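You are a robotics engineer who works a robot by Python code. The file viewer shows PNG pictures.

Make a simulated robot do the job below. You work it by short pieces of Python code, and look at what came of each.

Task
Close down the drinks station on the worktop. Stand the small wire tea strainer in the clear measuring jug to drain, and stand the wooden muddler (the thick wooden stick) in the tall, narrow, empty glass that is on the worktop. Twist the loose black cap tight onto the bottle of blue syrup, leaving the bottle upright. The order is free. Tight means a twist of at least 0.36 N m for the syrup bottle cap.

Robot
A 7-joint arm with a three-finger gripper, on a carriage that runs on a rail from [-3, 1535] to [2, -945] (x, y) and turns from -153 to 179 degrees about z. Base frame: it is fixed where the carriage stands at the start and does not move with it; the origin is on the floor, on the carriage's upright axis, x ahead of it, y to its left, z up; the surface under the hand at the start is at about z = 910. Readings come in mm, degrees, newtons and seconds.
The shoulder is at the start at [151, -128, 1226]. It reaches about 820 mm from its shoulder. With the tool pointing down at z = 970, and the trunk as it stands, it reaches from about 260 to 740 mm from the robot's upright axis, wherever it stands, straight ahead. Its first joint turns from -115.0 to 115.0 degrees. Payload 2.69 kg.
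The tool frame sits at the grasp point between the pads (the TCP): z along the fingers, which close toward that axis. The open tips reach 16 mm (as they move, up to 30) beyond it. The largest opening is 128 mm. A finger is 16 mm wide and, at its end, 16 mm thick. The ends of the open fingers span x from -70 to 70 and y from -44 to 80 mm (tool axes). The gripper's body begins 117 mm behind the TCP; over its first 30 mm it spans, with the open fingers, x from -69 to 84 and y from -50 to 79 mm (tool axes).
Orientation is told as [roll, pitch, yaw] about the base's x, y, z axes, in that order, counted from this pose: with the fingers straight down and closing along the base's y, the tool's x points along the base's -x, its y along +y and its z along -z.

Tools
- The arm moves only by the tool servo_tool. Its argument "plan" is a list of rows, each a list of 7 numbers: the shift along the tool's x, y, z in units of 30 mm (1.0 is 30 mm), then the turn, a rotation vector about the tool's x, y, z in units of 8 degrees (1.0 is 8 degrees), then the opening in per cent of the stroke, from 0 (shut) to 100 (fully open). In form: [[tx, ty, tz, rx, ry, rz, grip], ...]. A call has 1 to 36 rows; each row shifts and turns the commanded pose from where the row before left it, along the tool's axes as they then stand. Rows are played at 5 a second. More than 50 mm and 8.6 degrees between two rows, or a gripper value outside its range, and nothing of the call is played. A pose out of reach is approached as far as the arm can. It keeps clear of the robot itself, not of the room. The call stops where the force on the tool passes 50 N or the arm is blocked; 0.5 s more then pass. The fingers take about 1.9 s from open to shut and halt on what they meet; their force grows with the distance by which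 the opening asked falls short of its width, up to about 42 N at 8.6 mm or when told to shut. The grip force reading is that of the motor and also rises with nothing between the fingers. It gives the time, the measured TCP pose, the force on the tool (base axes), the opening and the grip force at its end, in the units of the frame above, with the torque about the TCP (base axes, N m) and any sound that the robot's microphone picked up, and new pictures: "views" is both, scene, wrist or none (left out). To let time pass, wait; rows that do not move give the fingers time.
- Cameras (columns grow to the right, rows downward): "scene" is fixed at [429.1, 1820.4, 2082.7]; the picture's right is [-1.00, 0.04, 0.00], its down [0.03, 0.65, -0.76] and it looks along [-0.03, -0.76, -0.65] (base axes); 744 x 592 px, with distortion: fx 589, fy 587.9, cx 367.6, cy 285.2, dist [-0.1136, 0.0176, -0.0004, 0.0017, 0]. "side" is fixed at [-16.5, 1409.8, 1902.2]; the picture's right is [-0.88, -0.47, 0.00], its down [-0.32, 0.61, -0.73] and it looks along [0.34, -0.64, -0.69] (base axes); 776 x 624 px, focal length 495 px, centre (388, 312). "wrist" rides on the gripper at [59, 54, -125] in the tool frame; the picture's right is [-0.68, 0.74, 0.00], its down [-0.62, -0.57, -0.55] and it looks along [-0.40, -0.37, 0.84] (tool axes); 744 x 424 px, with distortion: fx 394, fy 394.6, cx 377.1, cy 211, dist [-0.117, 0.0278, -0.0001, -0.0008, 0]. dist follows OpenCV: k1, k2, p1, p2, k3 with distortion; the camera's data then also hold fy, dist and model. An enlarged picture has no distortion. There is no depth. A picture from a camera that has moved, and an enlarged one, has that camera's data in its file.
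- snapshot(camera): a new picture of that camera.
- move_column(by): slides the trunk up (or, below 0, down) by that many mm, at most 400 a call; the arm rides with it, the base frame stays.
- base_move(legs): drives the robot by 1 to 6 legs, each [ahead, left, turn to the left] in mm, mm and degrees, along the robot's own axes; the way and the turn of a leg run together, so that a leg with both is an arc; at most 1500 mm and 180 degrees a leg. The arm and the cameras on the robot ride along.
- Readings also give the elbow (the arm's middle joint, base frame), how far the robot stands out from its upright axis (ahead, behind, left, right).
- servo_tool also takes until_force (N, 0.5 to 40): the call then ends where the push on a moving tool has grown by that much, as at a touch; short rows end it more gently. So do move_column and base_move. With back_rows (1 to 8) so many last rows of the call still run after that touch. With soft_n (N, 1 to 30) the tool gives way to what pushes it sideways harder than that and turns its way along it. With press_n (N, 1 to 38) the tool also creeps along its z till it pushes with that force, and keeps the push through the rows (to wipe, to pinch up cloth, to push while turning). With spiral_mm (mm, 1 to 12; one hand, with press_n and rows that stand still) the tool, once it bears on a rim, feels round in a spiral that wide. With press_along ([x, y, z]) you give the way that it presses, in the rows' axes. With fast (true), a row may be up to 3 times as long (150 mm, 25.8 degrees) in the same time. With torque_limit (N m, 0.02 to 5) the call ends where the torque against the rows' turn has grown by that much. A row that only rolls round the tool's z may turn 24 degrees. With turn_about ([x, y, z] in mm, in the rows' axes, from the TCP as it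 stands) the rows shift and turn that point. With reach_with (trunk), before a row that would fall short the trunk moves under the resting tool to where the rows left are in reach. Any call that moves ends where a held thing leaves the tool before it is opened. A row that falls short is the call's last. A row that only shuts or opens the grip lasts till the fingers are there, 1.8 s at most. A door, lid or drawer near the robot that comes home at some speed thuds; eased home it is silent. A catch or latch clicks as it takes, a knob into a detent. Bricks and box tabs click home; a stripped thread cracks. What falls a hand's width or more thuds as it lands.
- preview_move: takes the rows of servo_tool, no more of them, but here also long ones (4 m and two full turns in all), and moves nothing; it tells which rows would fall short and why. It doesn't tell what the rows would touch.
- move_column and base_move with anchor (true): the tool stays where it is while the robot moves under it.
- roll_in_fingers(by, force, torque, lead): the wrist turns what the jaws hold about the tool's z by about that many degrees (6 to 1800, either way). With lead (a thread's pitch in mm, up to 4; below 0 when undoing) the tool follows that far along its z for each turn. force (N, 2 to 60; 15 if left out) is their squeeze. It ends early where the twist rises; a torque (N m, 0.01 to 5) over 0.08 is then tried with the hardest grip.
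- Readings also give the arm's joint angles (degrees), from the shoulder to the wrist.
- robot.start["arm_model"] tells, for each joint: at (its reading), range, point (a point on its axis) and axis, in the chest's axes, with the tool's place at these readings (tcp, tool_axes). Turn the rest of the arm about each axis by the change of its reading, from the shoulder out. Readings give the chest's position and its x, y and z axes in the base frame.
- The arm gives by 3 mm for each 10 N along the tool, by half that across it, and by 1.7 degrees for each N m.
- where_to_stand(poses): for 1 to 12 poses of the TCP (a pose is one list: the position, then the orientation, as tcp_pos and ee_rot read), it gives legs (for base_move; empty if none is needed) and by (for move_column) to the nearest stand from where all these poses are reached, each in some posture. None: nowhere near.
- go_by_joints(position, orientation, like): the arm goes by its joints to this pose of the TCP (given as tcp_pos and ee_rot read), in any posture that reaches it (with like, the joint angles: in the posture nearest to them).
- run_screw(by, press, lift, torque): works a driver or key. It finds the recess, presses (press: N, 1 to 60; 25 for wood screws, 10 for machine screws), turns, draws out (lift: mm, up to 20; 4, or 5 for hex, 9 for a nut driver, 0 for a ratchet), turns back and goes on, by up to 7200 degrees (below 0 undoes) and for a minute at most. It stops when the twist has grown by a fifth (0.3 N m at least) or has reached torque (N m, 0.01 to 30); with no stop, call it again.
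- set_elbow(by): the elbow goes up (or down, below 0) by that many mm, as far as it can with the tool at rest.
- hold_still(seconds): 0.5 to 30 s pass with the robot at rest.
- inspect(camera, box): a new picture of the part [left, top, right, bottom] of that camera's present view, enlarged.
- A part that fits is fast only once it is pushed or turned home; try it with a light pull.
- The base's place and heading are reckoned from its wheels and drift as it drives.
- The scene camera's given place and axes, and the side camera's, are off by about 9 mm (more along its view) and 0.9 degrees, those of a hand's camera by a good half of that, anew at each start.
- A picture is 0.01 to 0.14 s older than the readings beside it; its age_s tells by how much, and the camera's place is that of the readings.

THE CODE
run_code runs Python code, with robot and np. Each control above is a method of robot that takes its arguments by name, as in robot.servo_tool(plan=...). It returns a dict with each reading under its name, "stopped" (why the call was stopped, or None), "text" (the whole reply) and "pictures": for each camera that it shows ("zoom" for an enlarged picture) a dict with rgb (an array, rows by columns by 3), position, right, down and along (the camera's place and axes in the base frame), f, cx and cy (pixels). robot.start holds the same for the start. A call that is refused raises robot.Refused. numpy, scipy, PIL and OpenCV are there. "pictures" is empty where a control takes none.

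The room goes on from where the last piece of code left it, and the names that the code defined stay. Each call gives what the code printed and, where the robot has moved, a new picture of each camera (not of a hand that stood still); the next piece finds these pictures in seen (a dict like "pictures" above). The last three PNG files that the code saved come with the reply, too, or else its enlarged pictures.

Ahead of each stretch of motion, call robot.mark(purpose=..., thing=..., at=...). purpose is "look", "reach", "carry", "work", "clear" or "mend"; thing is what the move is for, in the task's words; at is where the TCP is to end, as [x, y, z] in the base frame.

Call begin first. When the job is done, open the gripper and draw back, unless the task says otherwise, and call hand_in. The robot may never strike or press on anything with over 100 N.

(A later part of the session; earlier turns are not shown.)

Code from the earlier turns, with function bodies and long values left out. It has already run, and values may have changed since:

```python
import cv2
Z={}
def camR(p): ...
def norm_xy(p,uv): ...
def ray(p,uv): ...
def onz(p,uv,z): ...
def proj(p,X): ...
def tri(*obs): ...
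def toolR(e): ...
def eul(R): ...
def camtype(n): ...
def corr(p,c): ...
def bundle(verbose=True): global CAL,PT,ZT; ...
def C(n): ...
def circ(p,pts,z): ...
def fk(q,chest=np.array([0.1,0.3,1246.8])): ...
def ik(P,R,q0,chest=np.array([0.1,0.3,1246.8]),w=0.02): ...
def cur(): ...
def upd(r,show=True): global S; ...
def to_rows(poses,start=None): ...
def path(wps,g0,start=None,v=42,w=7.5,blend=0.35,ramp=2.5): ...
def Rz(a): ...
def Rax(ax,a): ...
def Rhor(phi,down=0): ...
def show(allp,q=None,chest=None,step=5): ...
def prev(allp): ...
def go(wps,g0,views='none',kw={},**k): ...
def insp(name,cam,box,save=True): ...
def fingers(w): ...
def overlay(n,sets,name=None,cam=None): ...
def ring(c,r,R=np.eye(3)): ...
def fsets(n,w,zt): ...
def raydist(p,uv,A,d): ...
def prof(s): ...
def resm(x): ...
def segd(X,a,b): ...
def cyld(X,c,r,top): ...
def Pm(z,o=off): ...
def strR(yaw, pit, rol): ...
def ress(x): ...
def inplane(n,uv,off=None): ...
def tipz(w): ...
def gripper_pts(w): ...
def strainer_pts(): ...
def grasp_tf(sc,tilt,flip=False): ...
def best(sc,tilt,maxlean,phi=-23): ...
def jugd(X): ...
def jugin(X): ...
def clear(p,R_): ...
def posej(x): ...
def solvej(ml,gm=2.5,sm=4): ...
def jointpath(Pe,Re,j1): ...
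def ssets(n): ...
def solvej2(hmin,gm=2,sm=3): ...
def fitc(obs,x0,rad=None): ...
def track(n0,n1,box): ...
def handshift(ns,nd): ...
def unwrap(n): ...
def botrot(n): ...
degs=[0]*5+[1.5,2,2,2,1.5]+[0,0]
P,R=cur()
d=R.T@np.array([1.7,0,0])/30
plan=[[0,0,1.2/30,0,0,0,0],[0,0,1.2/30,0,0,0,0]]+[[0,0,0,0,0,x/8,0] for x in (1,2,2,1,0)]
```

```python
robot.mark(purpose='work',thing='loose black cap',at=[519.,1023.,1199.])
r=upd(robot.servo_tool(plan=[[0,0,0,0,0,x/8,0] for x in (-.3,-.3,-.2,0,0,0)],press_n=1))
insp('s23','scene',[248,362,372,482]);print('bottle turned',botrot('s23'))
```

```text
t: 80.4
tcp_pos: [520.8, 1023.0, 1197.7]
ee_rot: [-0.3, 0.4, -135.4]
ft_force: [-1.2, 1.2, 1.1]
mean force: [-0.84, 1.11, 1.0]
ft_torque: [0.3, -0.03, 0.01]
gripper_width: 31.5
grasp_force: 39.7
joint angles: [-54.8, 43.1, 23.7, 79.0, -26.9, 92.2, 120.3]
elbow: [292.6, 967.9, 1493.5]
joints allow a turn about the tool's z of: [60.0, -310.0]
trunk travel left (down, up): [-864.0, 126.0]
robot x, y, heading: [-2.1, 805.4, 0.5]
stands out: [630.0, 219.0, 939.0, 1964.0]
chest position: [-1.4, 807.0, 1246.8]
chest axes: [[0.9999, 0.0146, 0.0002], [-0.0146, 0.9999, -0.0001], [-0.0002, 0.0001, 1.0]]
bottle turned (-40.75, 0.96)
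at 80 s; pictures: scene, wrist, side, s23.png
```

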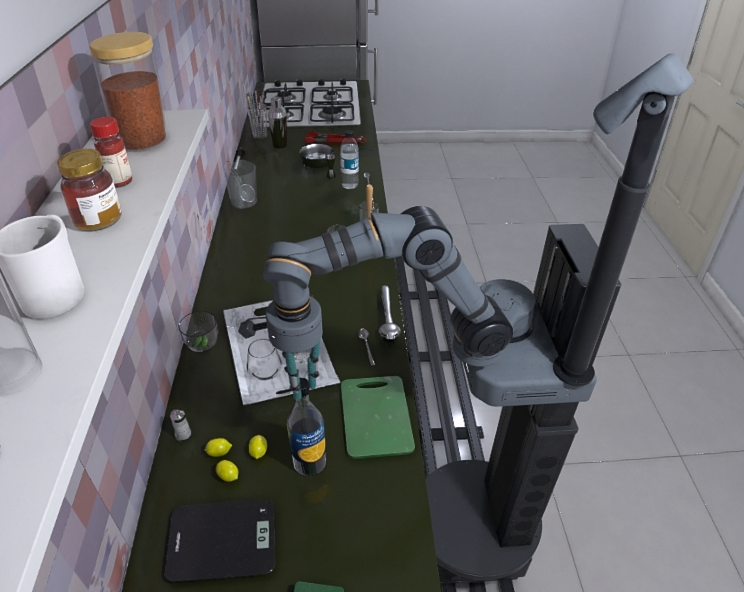

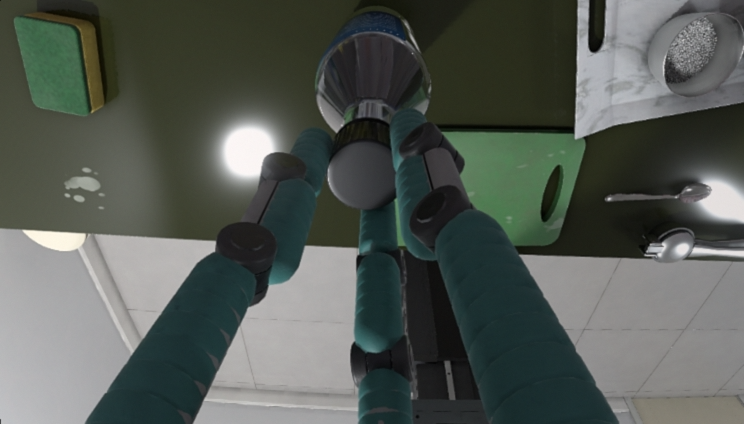

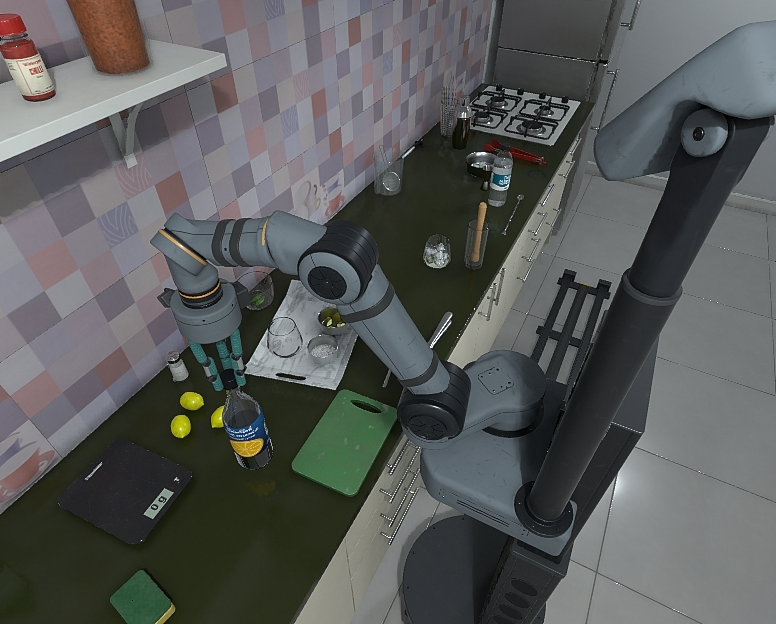

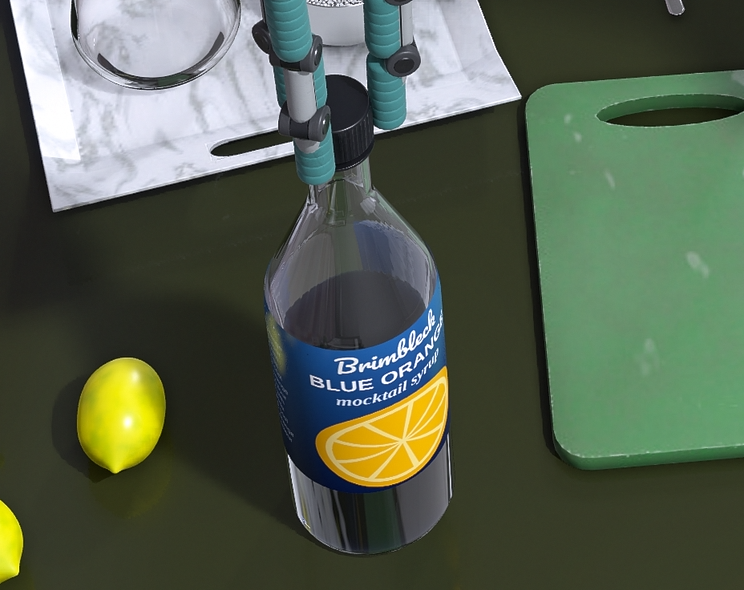

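```python
robot.mark(purpose='mend',thing='bottle of blue syrup',at=[520.,1023.,1198.])
plan=[[0,0,-1.5/30,0,0,0,0]]+[[0,0,0,0,0,-x/8,0] for x in (2,5,7,7,5,2)]
r=upd(robot.servo_tool(plan=plan,torque_limit=0.15))
insp('s24','scene',[248,362,372,482]);print('bottle turned',botrot('s24'))
```

```text
t: 82.2
tcp_pos: [521.0, 1022.9, 1197.5]
ee_rot: [-0.2, 0.7, -107.6]
ft_force: [-0.7, 1.1, -1.1]
ft_torque: [0.27, -0.05, 0.02]
gripper_width: 31.5
grasp_force: 39.6
joint angles: [-51.0, 38.2, 22.1, 81.4, -26.3, 90.9, 94.1]
elbow: [294.0, 964.6, 1503.1]
joints allow a turn about the tool's z of: [90.0, -280.0]
trunk travel left (down, up): [-863.0, 127.0]
robot x, y, heading: [-2.1, 805.4, 0.5]
stands out: [620.0, 218.0, 939.0, 1964.0]
chest position: [-1.3, 807.0, 1246.8]
chest axes: [[0.9999, 0.0146, 0.0001], [-0.0146, 0.9999, -0.0001], [-0.0001, 0.0001, 1.0]]
bottle turned (-14.25, 0.97)
at 82 s; pictures: scene, wrist, side, s24.png
```

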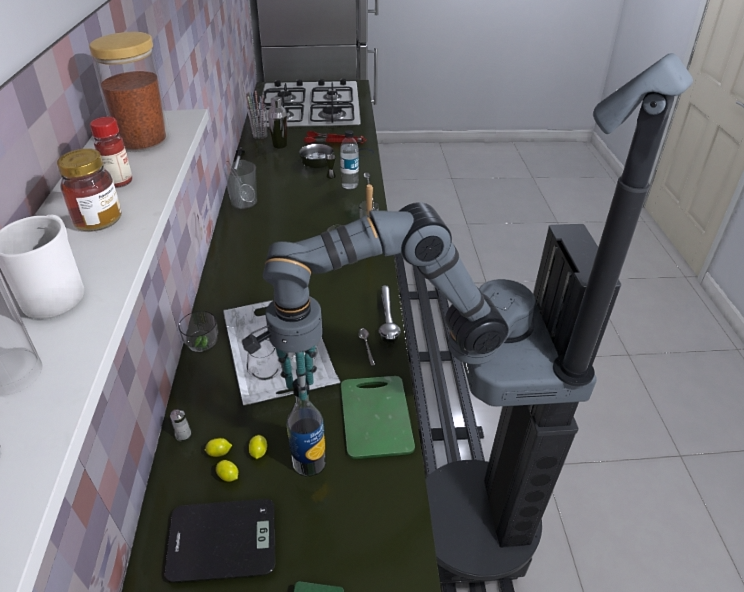

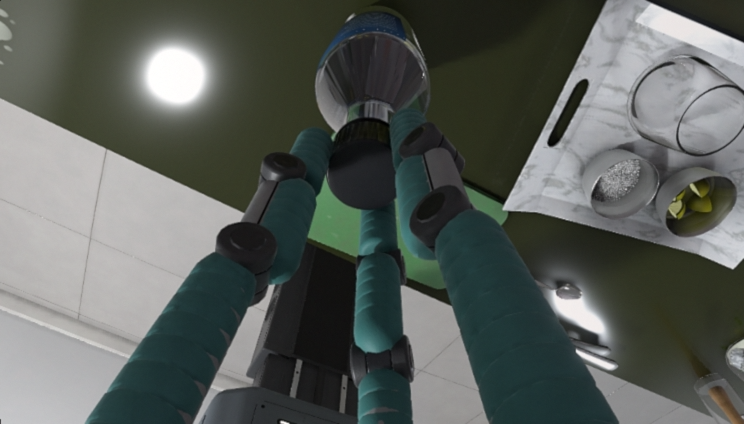

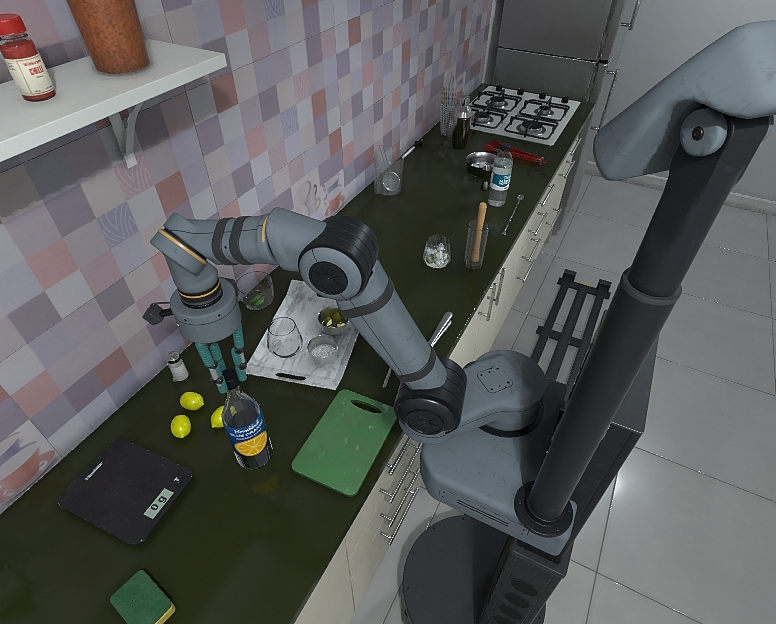

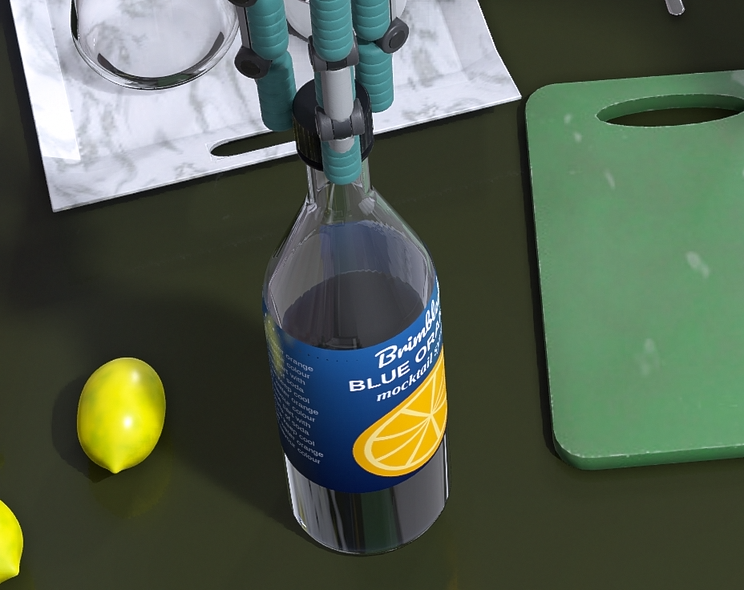

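```python
P,R=cur();Pe=P+[-25,0,115]
robot.mark(purpose='clear',thing='loose black cap',at=[float(x) for x in Pe])
pp=[(P,R,45)]+path([(P+[0,0,50],R,62),(Pe,R,85)],45,v=30,ramp=2.5)
r=upd(robot.servo_tool(plan=to_rows(pp)))
insp('s25','scene',[248,362,372,482]);print('bottle turned',botrot('s25'))
insp('d25','side',[360,135,545,285]);insp('d25b','side',[185,355,315,475]);
```

```text
t: 84.9
tcp_pos: [498.1, 1024.2, 1314.3]
ee_rot: [-0.1, 0.3, -107.5]
ft_force: [-0.3, 0.2, 0.0]
ft_torque: [0.01, 0.01, -0.01]
gripper_width: 109.5
grasp_force: 0.0
joint angles: [-40.8, 22.8, 17.6, 59.8, -45.7, 128.4, 80.4]
elbow: [289.0, 950.5, 1508.6]
joints allow a turn about the tool's z of: [120.0, -260.0]
trunk travel left (down, up): [-863.0, 127.0]
robot x, y, heading: [-2.1, 805.4, 0.5]
stands out: [598.0, 219.0, 939.0, 1964.0]
chest position: [-1.0, 806.9, 1246.8]
chest axes: [[0.9999, 0.0146, -0.0001], [-0.0146, 0.9999, 0.0], [0.0001, 0.0, 1.0]]
bottle turned (-14.0, 0.96)
at 85 s; pictures: scene, wrist, side, s25.png, d25.png, d25b.png
```

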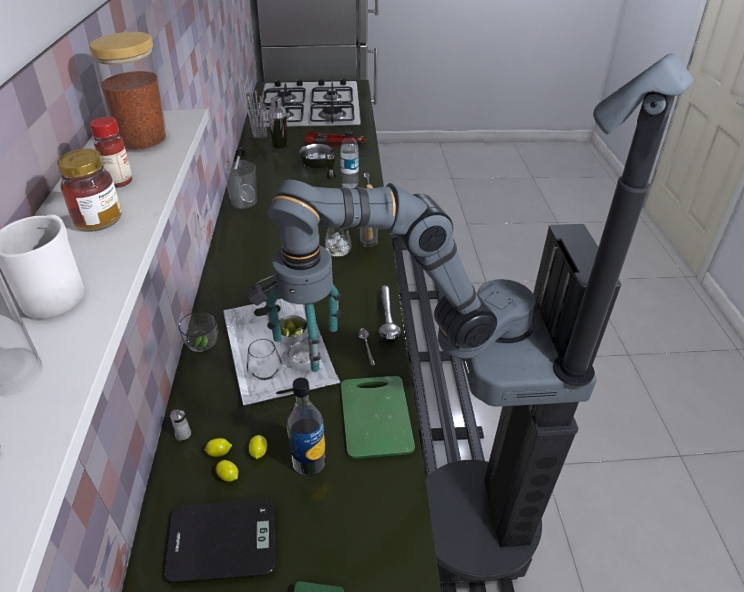

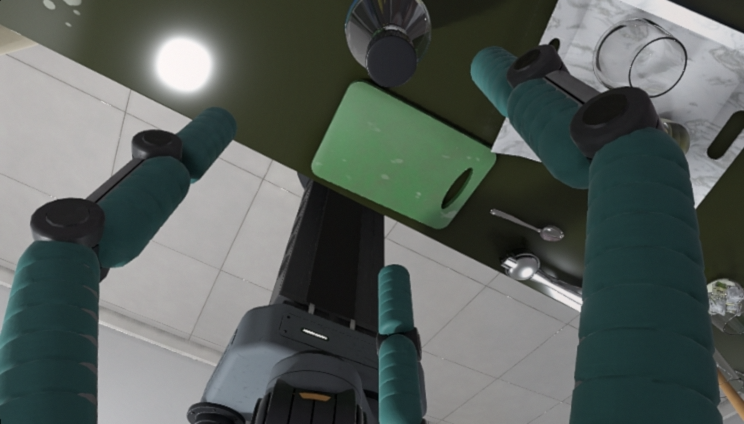

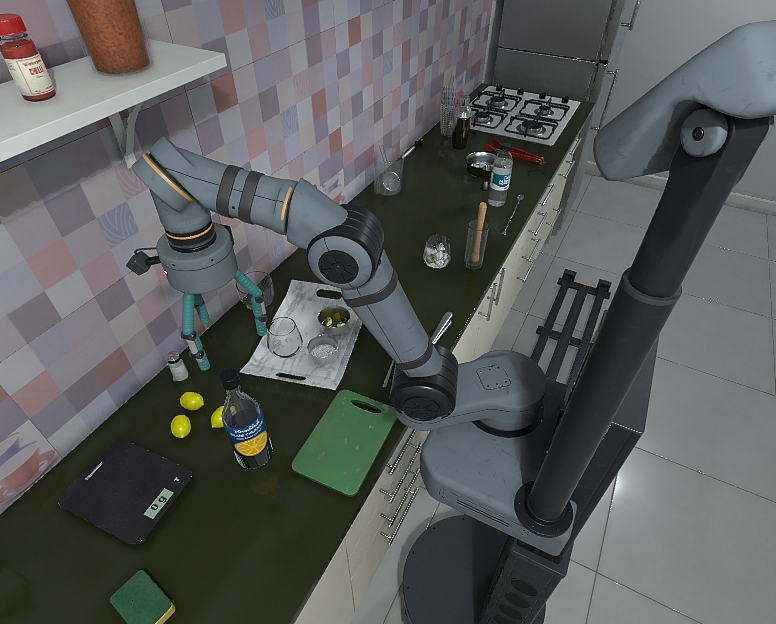

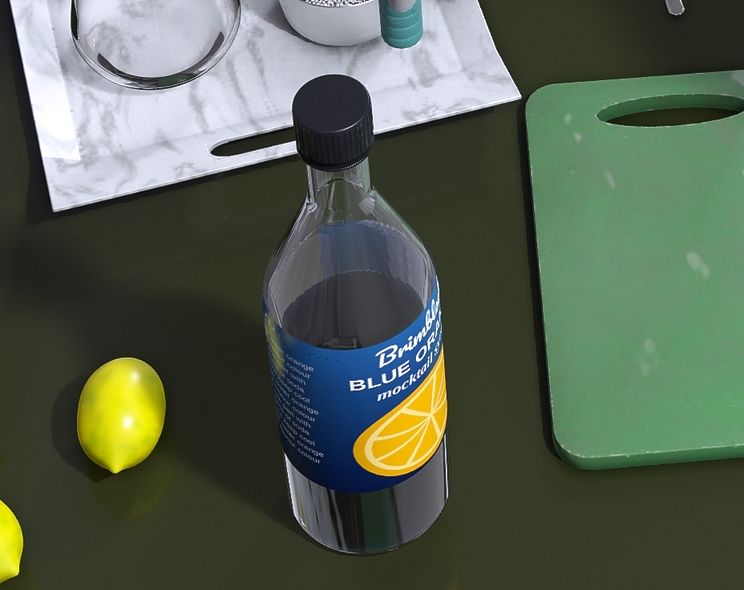

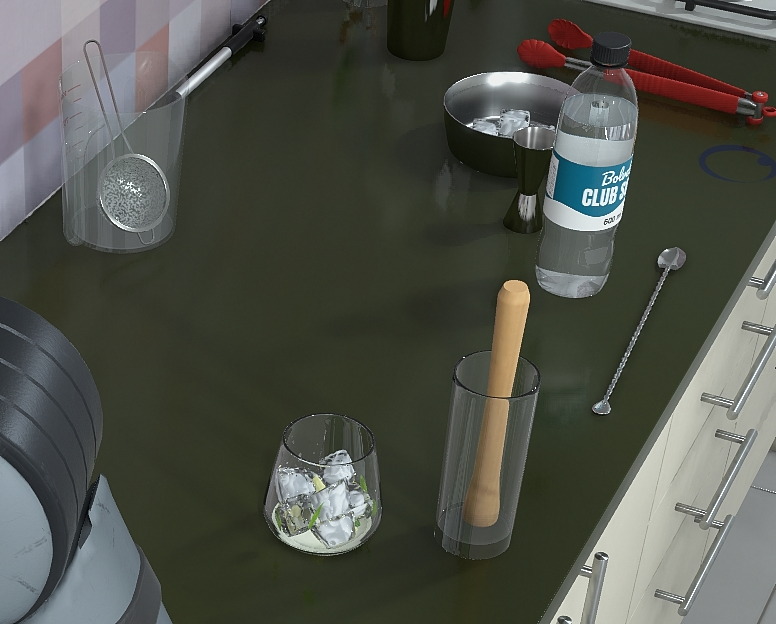

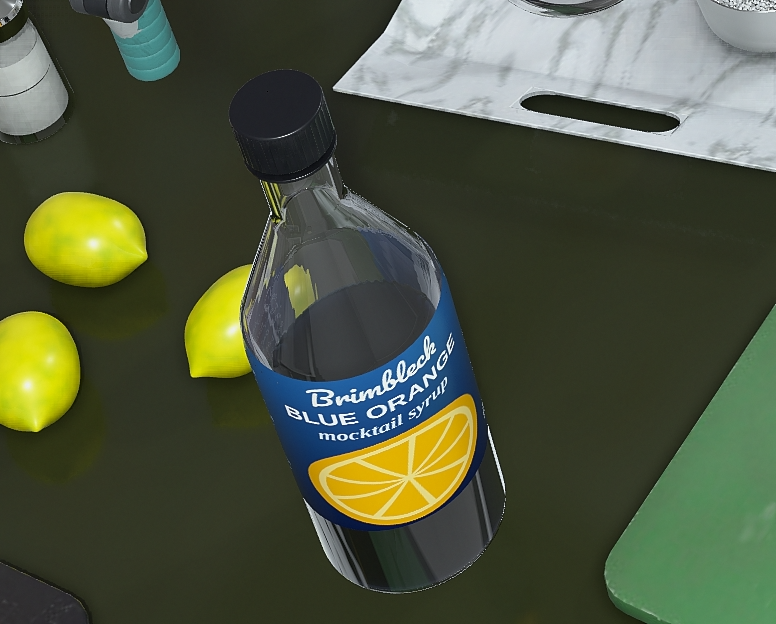

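Request:
hand_in()

```text
Handed in.
```

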